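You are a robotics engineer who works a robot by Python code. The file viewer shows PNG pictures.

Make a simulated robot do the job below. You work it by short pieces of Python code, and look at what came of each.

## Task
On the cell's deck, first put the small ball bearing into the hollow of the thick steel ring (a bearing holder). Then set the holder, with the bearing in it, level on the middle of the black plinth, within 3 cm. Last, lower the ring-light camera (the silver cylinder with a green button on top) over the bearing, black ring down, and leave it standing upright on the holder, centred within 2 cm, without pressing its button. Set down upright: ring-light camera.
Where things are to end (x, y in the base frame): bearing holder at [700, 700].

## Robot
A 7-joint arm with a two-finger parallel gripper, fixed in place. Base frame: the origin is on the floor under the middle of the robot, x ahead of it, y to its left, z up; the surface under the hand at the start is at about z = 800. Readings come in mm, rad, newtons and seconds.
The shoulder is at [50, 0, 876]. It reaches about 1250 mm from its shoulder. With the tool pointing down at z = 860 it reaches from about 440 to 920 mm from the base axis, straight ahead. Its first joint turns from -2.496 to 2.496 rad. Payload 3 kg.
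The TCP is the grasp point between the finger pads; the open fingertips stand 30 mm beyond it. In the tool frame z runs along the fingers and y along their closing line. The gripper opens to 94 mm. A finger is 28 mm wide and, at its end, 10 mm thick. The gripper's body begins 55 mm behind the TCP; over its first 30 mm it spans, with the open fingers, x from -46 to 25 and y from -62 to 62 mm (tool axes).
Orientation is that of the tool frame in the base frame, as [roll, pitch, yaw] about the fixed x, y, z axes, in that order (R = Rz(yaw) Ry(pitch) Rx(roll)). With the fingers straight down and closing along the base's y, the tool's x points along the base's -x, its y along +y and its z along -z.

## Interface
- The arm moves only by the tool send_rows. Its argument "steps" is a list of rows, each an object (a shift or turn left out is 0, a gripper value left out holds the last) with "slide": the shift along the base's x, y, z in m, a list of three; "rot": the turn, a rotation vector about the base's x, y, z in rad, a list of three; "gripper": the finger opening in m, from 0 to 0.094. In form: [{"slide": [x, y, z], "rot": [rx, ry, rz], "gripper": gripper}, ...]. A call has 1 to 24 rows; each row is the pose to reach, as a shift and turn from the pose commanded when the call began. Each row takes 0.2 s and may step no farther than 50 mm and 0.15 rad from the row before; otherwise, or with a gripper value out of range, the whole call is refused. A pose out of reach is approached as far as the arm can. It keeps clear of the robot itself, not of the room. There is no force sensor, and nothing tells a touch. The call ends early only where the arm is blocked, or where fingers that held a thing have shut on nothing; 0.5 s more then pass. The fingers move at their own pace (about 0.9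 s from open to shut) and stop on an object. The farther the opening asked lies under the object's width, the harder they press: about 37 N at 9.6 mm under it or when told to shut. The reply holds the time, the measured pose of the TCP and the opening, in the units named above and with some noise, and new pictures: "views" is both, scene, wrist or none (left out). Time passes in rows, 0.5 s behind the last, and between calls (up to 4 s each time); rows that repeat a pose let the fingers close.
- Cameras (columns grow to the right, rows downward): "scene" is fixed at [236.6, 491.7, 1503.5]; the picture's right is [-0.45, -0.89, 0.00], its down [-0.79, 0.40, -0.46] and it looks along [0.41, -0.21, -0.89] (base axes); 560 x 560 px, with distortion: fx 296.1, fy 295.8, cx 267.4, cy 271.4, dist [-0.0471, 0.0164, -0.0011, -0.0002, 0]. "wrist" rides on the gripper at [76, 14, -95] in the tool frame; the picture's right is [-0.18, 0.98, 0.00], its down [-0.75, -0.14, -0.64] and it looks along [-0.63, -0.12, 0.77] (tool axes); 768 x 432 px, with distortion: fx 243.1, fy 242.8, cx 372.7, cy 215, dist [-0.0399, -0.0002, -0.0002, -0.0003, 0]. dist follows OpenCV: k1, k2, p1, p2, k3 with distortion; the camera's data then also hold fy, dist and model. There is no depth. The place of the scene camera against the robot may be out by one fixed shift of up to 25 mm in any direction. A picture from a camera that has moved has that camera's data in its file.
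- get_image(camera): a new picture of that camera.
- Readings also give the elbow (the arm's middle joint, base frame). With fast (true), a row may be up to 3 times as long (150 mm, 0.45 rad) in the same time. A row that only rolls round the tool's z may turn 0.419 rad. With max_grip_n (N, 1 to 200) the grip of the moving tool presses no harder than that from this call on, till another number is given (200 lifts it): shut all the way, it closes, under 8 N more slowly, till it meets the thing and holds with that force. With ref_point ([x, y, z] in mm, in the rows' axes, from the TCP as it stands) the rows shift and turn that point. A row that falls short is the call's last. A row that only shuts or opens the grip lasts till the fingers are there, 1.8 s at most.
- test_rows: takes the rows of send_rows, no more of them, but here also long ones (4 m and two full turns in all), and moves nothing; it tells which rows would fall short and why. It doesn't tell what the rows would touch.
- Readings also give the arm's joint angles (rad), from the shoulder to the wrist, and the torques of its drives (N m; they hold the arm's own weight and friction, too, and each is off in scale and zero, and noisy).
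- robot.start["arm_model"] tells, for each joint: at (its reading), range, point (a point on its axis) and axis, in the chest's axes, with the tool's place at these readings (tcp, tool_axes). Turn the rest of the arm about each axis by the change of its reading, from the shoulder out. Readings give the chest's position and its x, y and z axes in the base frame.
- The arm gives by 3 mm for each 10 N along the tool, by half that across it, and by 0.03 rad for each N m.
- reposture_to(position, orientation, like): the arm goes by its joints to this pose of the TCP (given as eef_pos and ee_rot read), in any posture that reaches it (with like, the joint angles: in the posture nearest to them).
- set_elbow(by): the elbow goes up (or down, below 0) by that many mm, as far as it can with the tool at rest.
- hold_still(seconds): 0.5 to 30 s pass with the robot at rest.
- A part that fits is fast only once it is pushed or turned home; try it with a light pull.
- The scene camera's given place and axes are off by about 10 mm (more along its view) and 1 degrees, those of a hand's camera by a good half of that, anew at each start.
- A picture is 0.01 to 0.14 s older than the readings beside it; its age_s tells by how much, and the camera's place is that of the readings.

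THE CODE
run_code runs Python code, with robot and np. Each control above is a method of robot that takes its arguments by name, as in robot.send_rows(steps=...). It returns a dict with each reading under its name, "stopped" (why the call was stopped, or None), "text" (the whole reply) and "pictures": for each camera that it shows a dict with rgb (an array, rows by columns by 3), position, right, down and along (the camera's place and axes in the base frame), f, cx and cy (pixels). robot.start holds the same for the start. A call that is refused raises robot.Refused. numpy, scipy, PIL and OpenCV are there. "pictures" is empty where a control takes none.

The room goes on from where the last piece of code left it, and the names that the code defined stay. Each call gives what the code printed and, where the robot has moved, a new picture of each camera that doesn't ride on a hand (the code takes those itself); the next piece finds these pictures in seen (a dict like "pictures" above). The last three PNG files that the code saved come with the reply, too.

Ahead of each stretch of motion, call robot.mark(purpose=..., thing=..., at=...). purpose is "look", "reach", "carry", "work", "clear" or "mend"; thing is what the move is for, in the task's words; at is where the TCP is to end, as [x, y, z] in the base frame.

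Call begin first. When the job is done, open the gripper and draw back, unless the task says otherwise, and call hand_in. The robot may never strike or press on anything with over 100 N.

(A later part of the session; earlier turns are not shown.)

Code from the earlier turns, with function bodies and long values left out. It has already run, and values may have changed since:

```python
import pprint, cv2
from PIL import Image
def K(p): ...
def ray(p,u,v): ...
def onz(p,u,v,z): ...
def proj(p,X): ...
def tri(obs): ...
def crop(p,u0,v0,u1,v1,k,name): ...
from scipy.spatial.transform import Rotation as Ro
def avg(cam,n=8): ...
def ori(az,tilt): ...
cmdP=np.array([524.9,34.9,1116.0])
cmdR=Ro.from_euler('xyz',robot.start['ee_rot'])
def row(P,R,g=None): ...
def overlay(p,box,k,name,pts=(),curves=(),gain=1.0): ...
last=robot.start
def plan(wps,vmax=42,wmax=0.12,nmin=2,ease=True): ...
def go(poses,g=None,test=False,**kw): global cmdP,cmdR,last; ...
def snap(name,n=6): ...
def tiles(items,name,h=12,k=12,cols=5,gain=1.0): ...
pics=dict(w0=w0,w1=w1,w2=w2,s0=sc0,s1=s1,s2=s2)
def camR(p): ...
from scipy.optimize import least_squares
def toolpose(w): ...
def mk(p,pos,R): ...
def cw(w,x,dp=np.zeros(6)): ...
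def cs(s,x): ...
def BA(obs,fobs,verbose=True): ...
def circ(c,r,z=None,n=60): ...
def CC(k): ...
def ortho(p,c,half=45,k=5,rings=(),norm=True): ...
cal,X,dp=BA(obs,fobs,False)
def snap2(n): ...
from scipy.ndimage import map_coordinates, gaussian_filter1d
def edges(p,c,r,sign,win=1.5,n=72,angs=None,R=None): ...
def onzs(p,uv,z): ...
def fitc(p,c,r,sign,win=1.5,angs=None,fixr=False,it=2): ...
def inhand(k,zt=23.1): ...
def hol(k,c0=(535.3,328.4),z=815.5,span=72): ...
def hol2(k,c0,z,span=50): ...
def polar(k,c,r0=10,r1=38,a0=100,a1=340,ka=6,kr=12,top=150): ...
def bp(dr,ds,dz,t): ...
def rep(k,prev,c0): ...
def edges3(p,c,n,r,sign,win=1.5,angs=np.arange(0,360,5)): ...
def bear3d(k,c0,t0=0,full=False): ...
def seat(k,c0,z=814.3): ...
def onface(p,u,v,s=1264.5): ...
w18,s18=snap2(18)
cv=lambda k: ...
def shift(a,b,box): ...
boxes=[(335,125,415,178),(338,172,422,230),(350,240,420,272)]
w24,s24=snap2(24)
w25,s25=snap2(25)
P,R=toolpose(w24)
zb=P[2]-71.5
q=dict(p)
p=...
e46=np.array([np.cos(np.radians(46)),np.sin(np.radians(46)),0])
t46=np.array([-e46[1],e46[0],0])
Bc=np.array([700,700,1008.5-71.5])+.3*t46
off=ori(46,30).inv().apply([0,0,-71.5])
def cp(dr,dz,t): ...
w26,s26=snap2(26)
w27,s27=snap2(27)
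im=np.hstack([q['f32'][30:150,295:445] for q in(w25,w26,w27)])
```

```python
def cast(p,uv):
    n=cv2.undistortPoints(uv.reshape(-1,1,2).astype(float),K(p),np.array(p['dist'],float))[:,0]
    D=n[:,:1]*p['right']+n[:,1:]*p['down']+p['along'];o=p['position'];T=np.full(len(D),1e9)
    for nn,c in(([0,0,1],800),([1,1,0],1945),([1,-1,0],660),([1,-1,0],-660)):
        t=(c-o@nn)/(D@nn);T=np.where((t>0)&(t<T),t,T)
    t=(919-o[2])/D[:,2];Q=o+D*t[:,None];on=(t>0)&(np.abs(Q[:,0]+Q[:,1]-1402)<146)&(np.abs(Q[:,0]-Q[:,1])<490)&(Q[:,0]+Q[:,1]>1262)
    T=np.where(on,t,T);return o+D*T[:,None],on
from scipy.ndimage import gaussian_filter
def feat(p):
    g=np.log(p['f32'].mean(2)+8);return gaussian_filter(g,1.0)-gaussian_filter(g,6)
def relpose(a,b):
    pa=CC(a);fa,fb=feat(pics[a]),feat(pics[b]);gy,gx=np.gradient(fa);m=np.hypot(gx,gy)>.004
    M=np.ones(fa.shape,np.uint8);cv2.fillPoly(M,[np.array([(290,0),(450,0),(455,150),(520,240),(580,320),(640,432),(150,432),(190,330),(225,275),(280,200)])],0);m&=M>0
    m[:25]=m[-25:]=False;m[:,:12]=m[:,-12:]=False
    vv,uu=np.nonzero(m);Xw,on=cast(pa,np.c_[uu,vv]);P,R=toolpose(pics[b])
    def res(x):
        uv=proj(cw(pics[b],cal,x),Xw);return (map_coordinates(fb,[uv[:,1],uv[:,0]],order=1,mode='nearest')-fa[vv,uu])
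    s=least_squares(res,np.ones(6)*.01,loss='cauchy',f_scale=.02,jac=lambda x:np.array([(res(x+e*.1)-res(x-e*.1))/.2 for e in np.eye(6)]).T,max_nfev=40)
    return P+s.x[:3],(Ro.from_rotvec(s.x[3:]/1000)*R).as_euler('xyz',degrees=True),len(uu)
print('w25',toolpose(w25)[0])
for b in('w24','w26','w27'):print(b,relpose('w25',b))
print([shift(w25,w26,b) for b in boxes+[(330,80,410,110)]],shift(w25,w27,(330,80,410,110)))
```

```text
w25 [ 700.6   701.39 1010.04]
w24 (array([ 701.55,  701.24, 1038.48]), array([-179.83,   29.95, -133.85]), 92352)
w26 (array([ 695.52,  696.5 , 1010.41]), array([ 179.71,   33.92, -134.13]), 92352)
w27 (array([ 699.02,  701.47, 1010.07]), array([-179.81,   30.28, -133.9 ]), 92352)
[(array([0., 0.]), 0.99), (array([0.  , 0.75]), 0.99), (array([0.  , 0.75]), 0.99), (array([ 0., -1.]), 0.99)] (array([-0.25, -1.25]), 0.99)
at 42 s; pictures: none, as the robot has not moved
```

```python
robot.mark(purpose='clear',thing='ring-light camera',at=[580,560,1110])
go([(cmdP+[0,0,2],cmdR),(cmdP+[0,0,3],cmdR)],g=94)
assert last['gripper_width']>88
go(plan([([672,671,1065],ori(46,30)),([580,560,1110],ori(46,30))],vmax=40))
w28,s28=snap2(28)
overlay(s28,(35,205,135,305),10,'c.png',gain=1.6)
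```

```text
2 rows; cmd [ 700.83  701.29 1008.5 ]
time_s: 42.7
eef_pos: [700.2, 701.8, 1008.3]
ee_rot: [-3.14, 0.527, -2.339]
gripper_width: 94.0
joint angles: [-0.681, 0.417, -0.098, 0.042, 0.021, 0.396, 0.077]
joint torques: [-1.7, -28.3, 1.07, -7.18, -0.18, -0.62, 0.03]
elbow: [441.1, 410.2, 1223.9]
joints allow a turn about the tool's z of: [2.967, -3.142]
chest position: [0.1, 0.5, 960.3]
chest axes: [[1.0, 0.0004, -0.0001], [-0.0004, 1.0, -0.0001], [0.0001, 0.0001, 1.0]]
8 rows; cmd [ 580.  560. 1110.]
time_s: 44.7
eef_pos: [578.6, 559.4, 1109.3]
ee_rot: [-3.139, 0.53, -2.34]
gripper_width: 94.0
joint angles: [-0.716, 0.185, -0.08, 0.314, 0.166, 0.265, -0.047]
joint torques: [-0.88, -21.48, 1.17, -5.31, -0.07, -0.93, 0.06]
elbow: [311.1, 298.0, 1414.0]
joints allow a turn about the tool's z of: [3.142, -3.142]
chest position: [0.1, 0.5, 960.3]
chest axes: [[1.0, 0.0004, -0.0001], [-0.0004, 1.0, -0.0001], [0.0001, 0.0001, 1.0]]
tool by cam [ 579.39  560.   1110.37] [-179.93   30.22 -133.96]
at 45 s; pictures: scene, w.png, c.png
```

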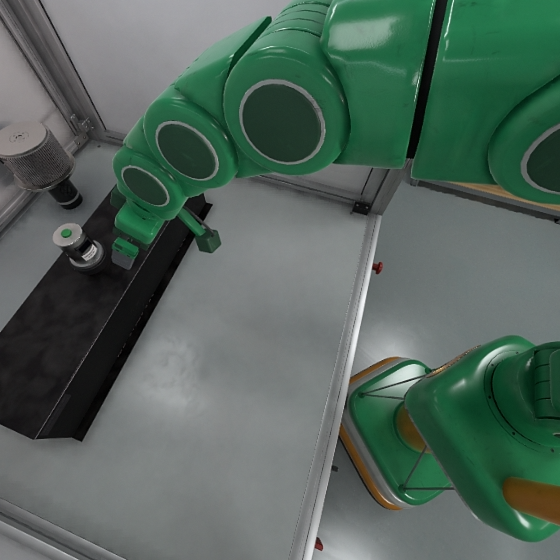

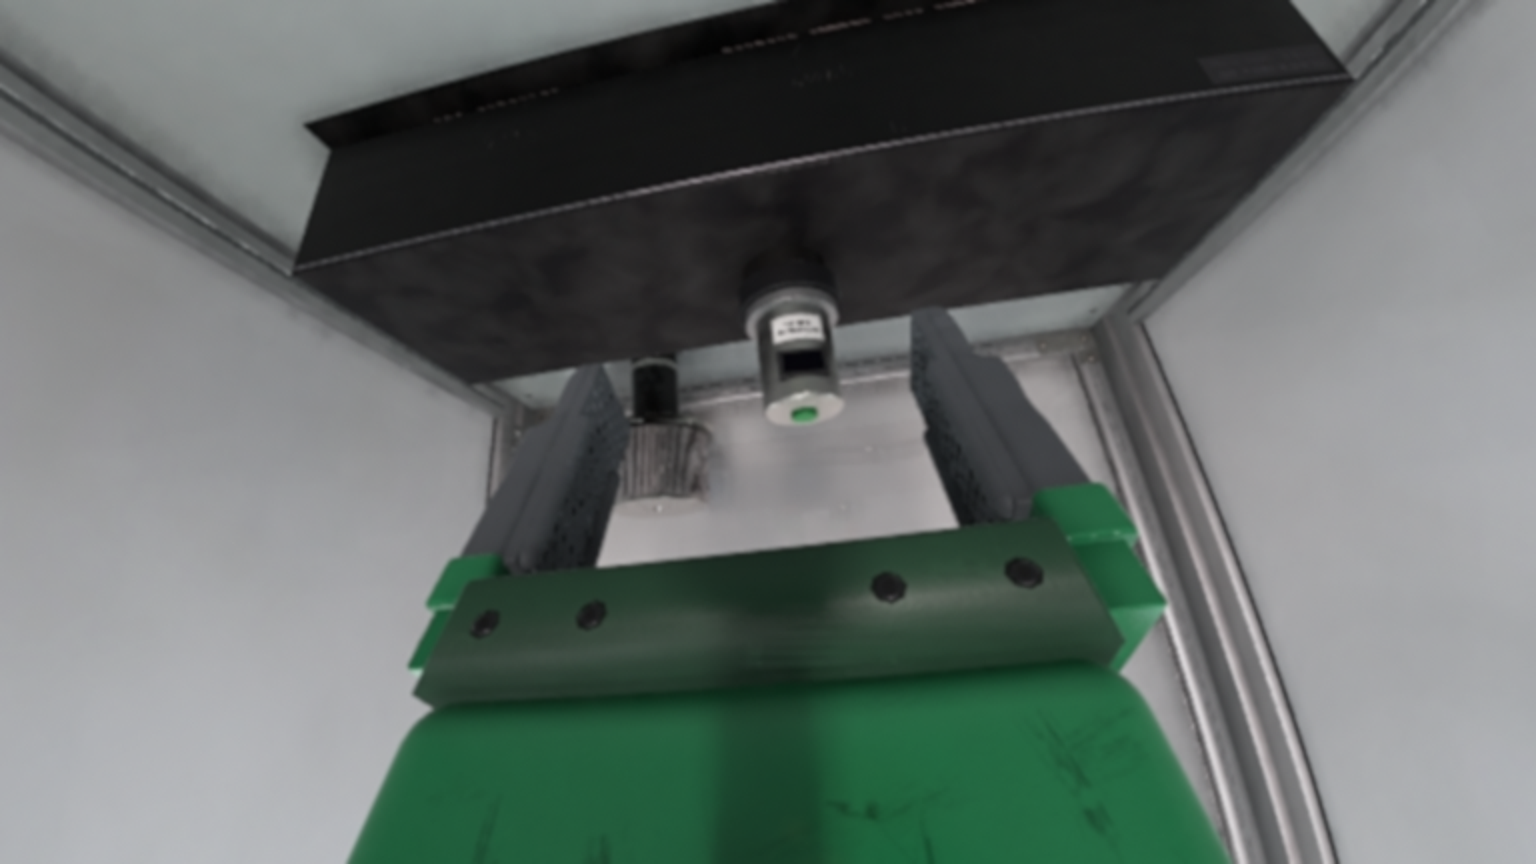

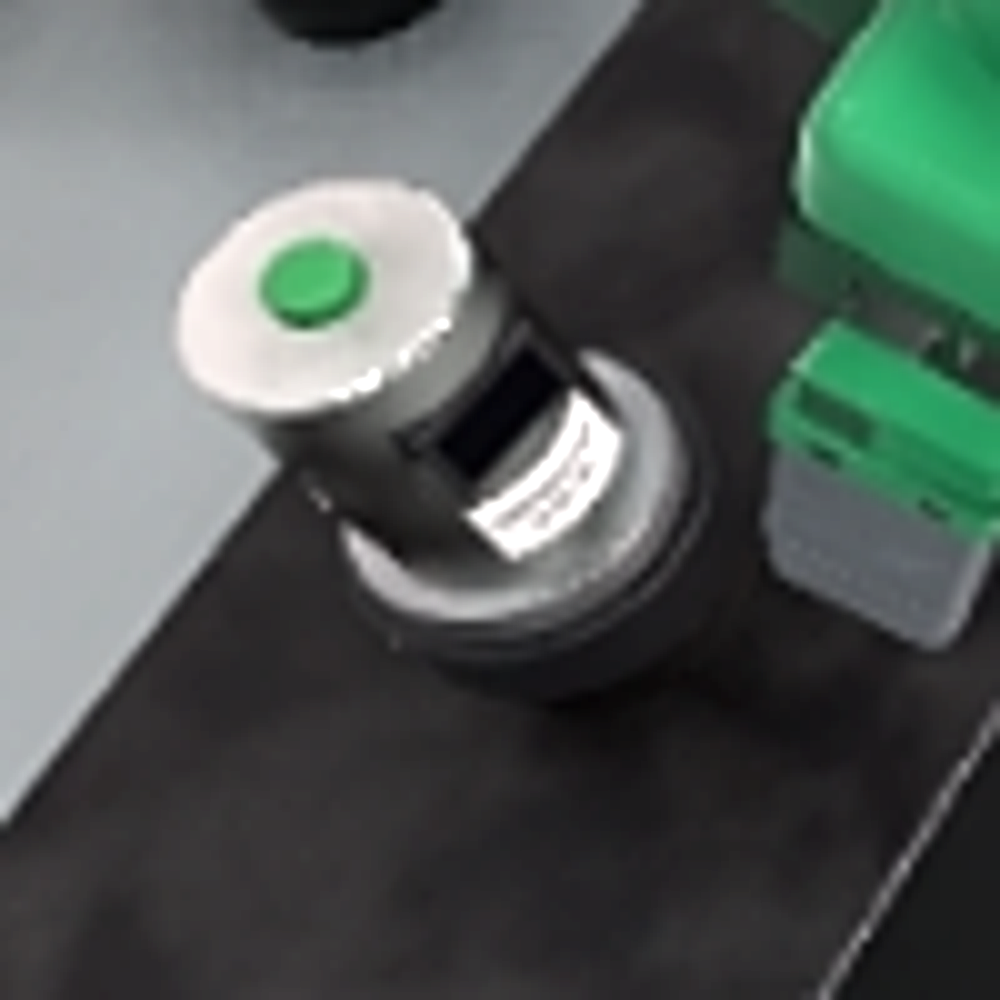

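```python
p=CC('w28');S=CC('s28')
print('button',onz(p,402,207.2,1038.5),onz(S,66,232.6,1038.5))
Q=np.array([onz(p,u,v,919) for u,v in[(146,135),(677,38),(580,139),(235,192)]]);print('plinth middle',Q.mean(0))
q=dict(p);q['rgb']=(np.clip((p['f32']-8)/110,0,1)**.5*255).astype(np.uint8)
c=[699,701,0];rs=((8.7,1038.5),(27,1034),(37.5,957),(37.5,940))
overlay(q,(350,105,450,225),8,'b.png',curves=[proj(p,circ(c,r,z,40)) for r,z in rs]+[proj(p,circ([701,703,919],32,None,40))])
overlay(s28,(35,205,135,305),9,'c.png',curves=[proj(S,circ(c,r,z,40)) for r,z in rs],gain=2)
```

```text
button [ 692.66  693.53 1038.5 ] [ 696.05  698.84 1038.5 ]
plinth middle [693.54 698.41 919.  ]
at 45 s; pictures: b.png, c.png
```

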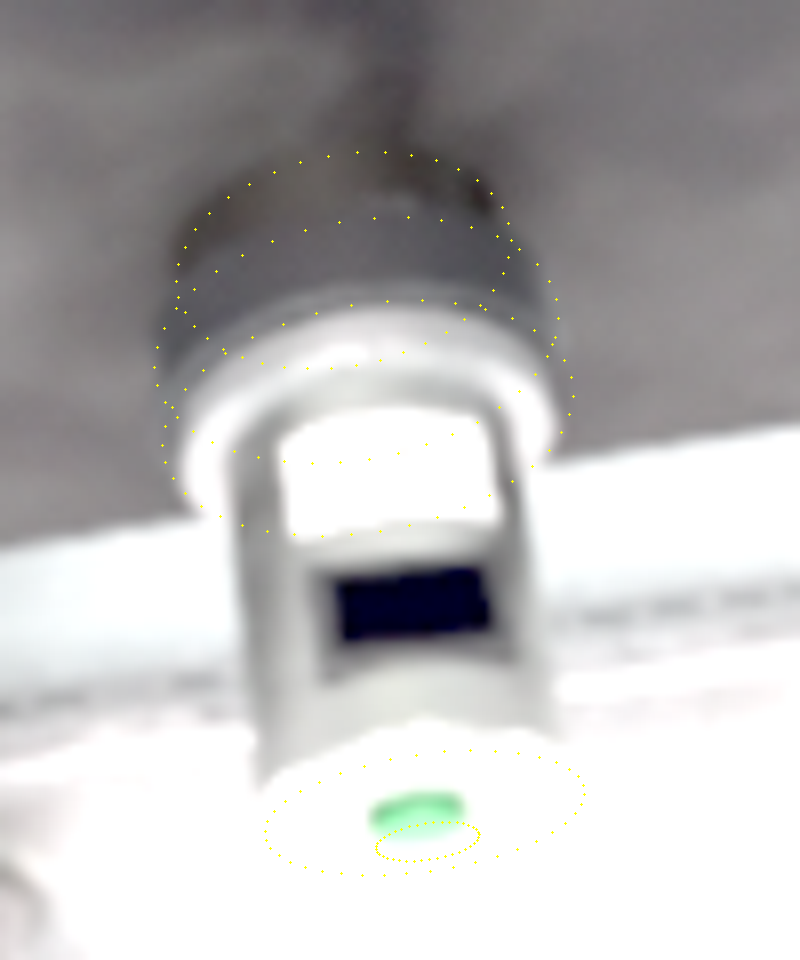

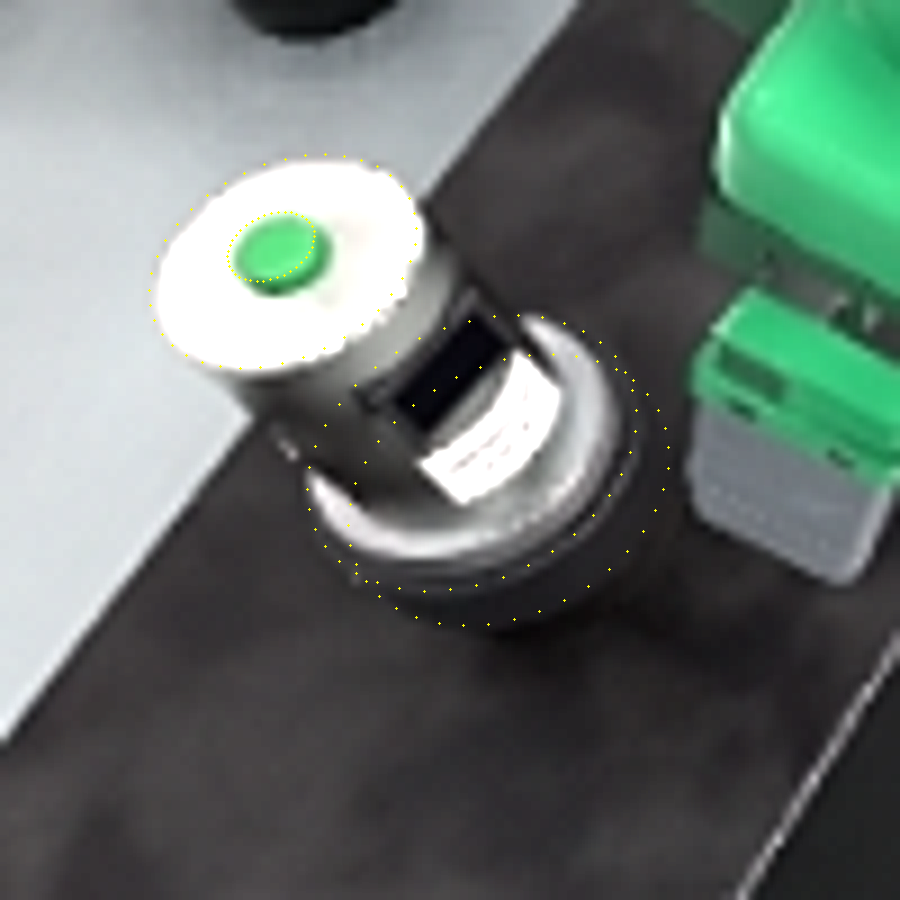

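Request:
hand_in()

```text
Handed in.
```

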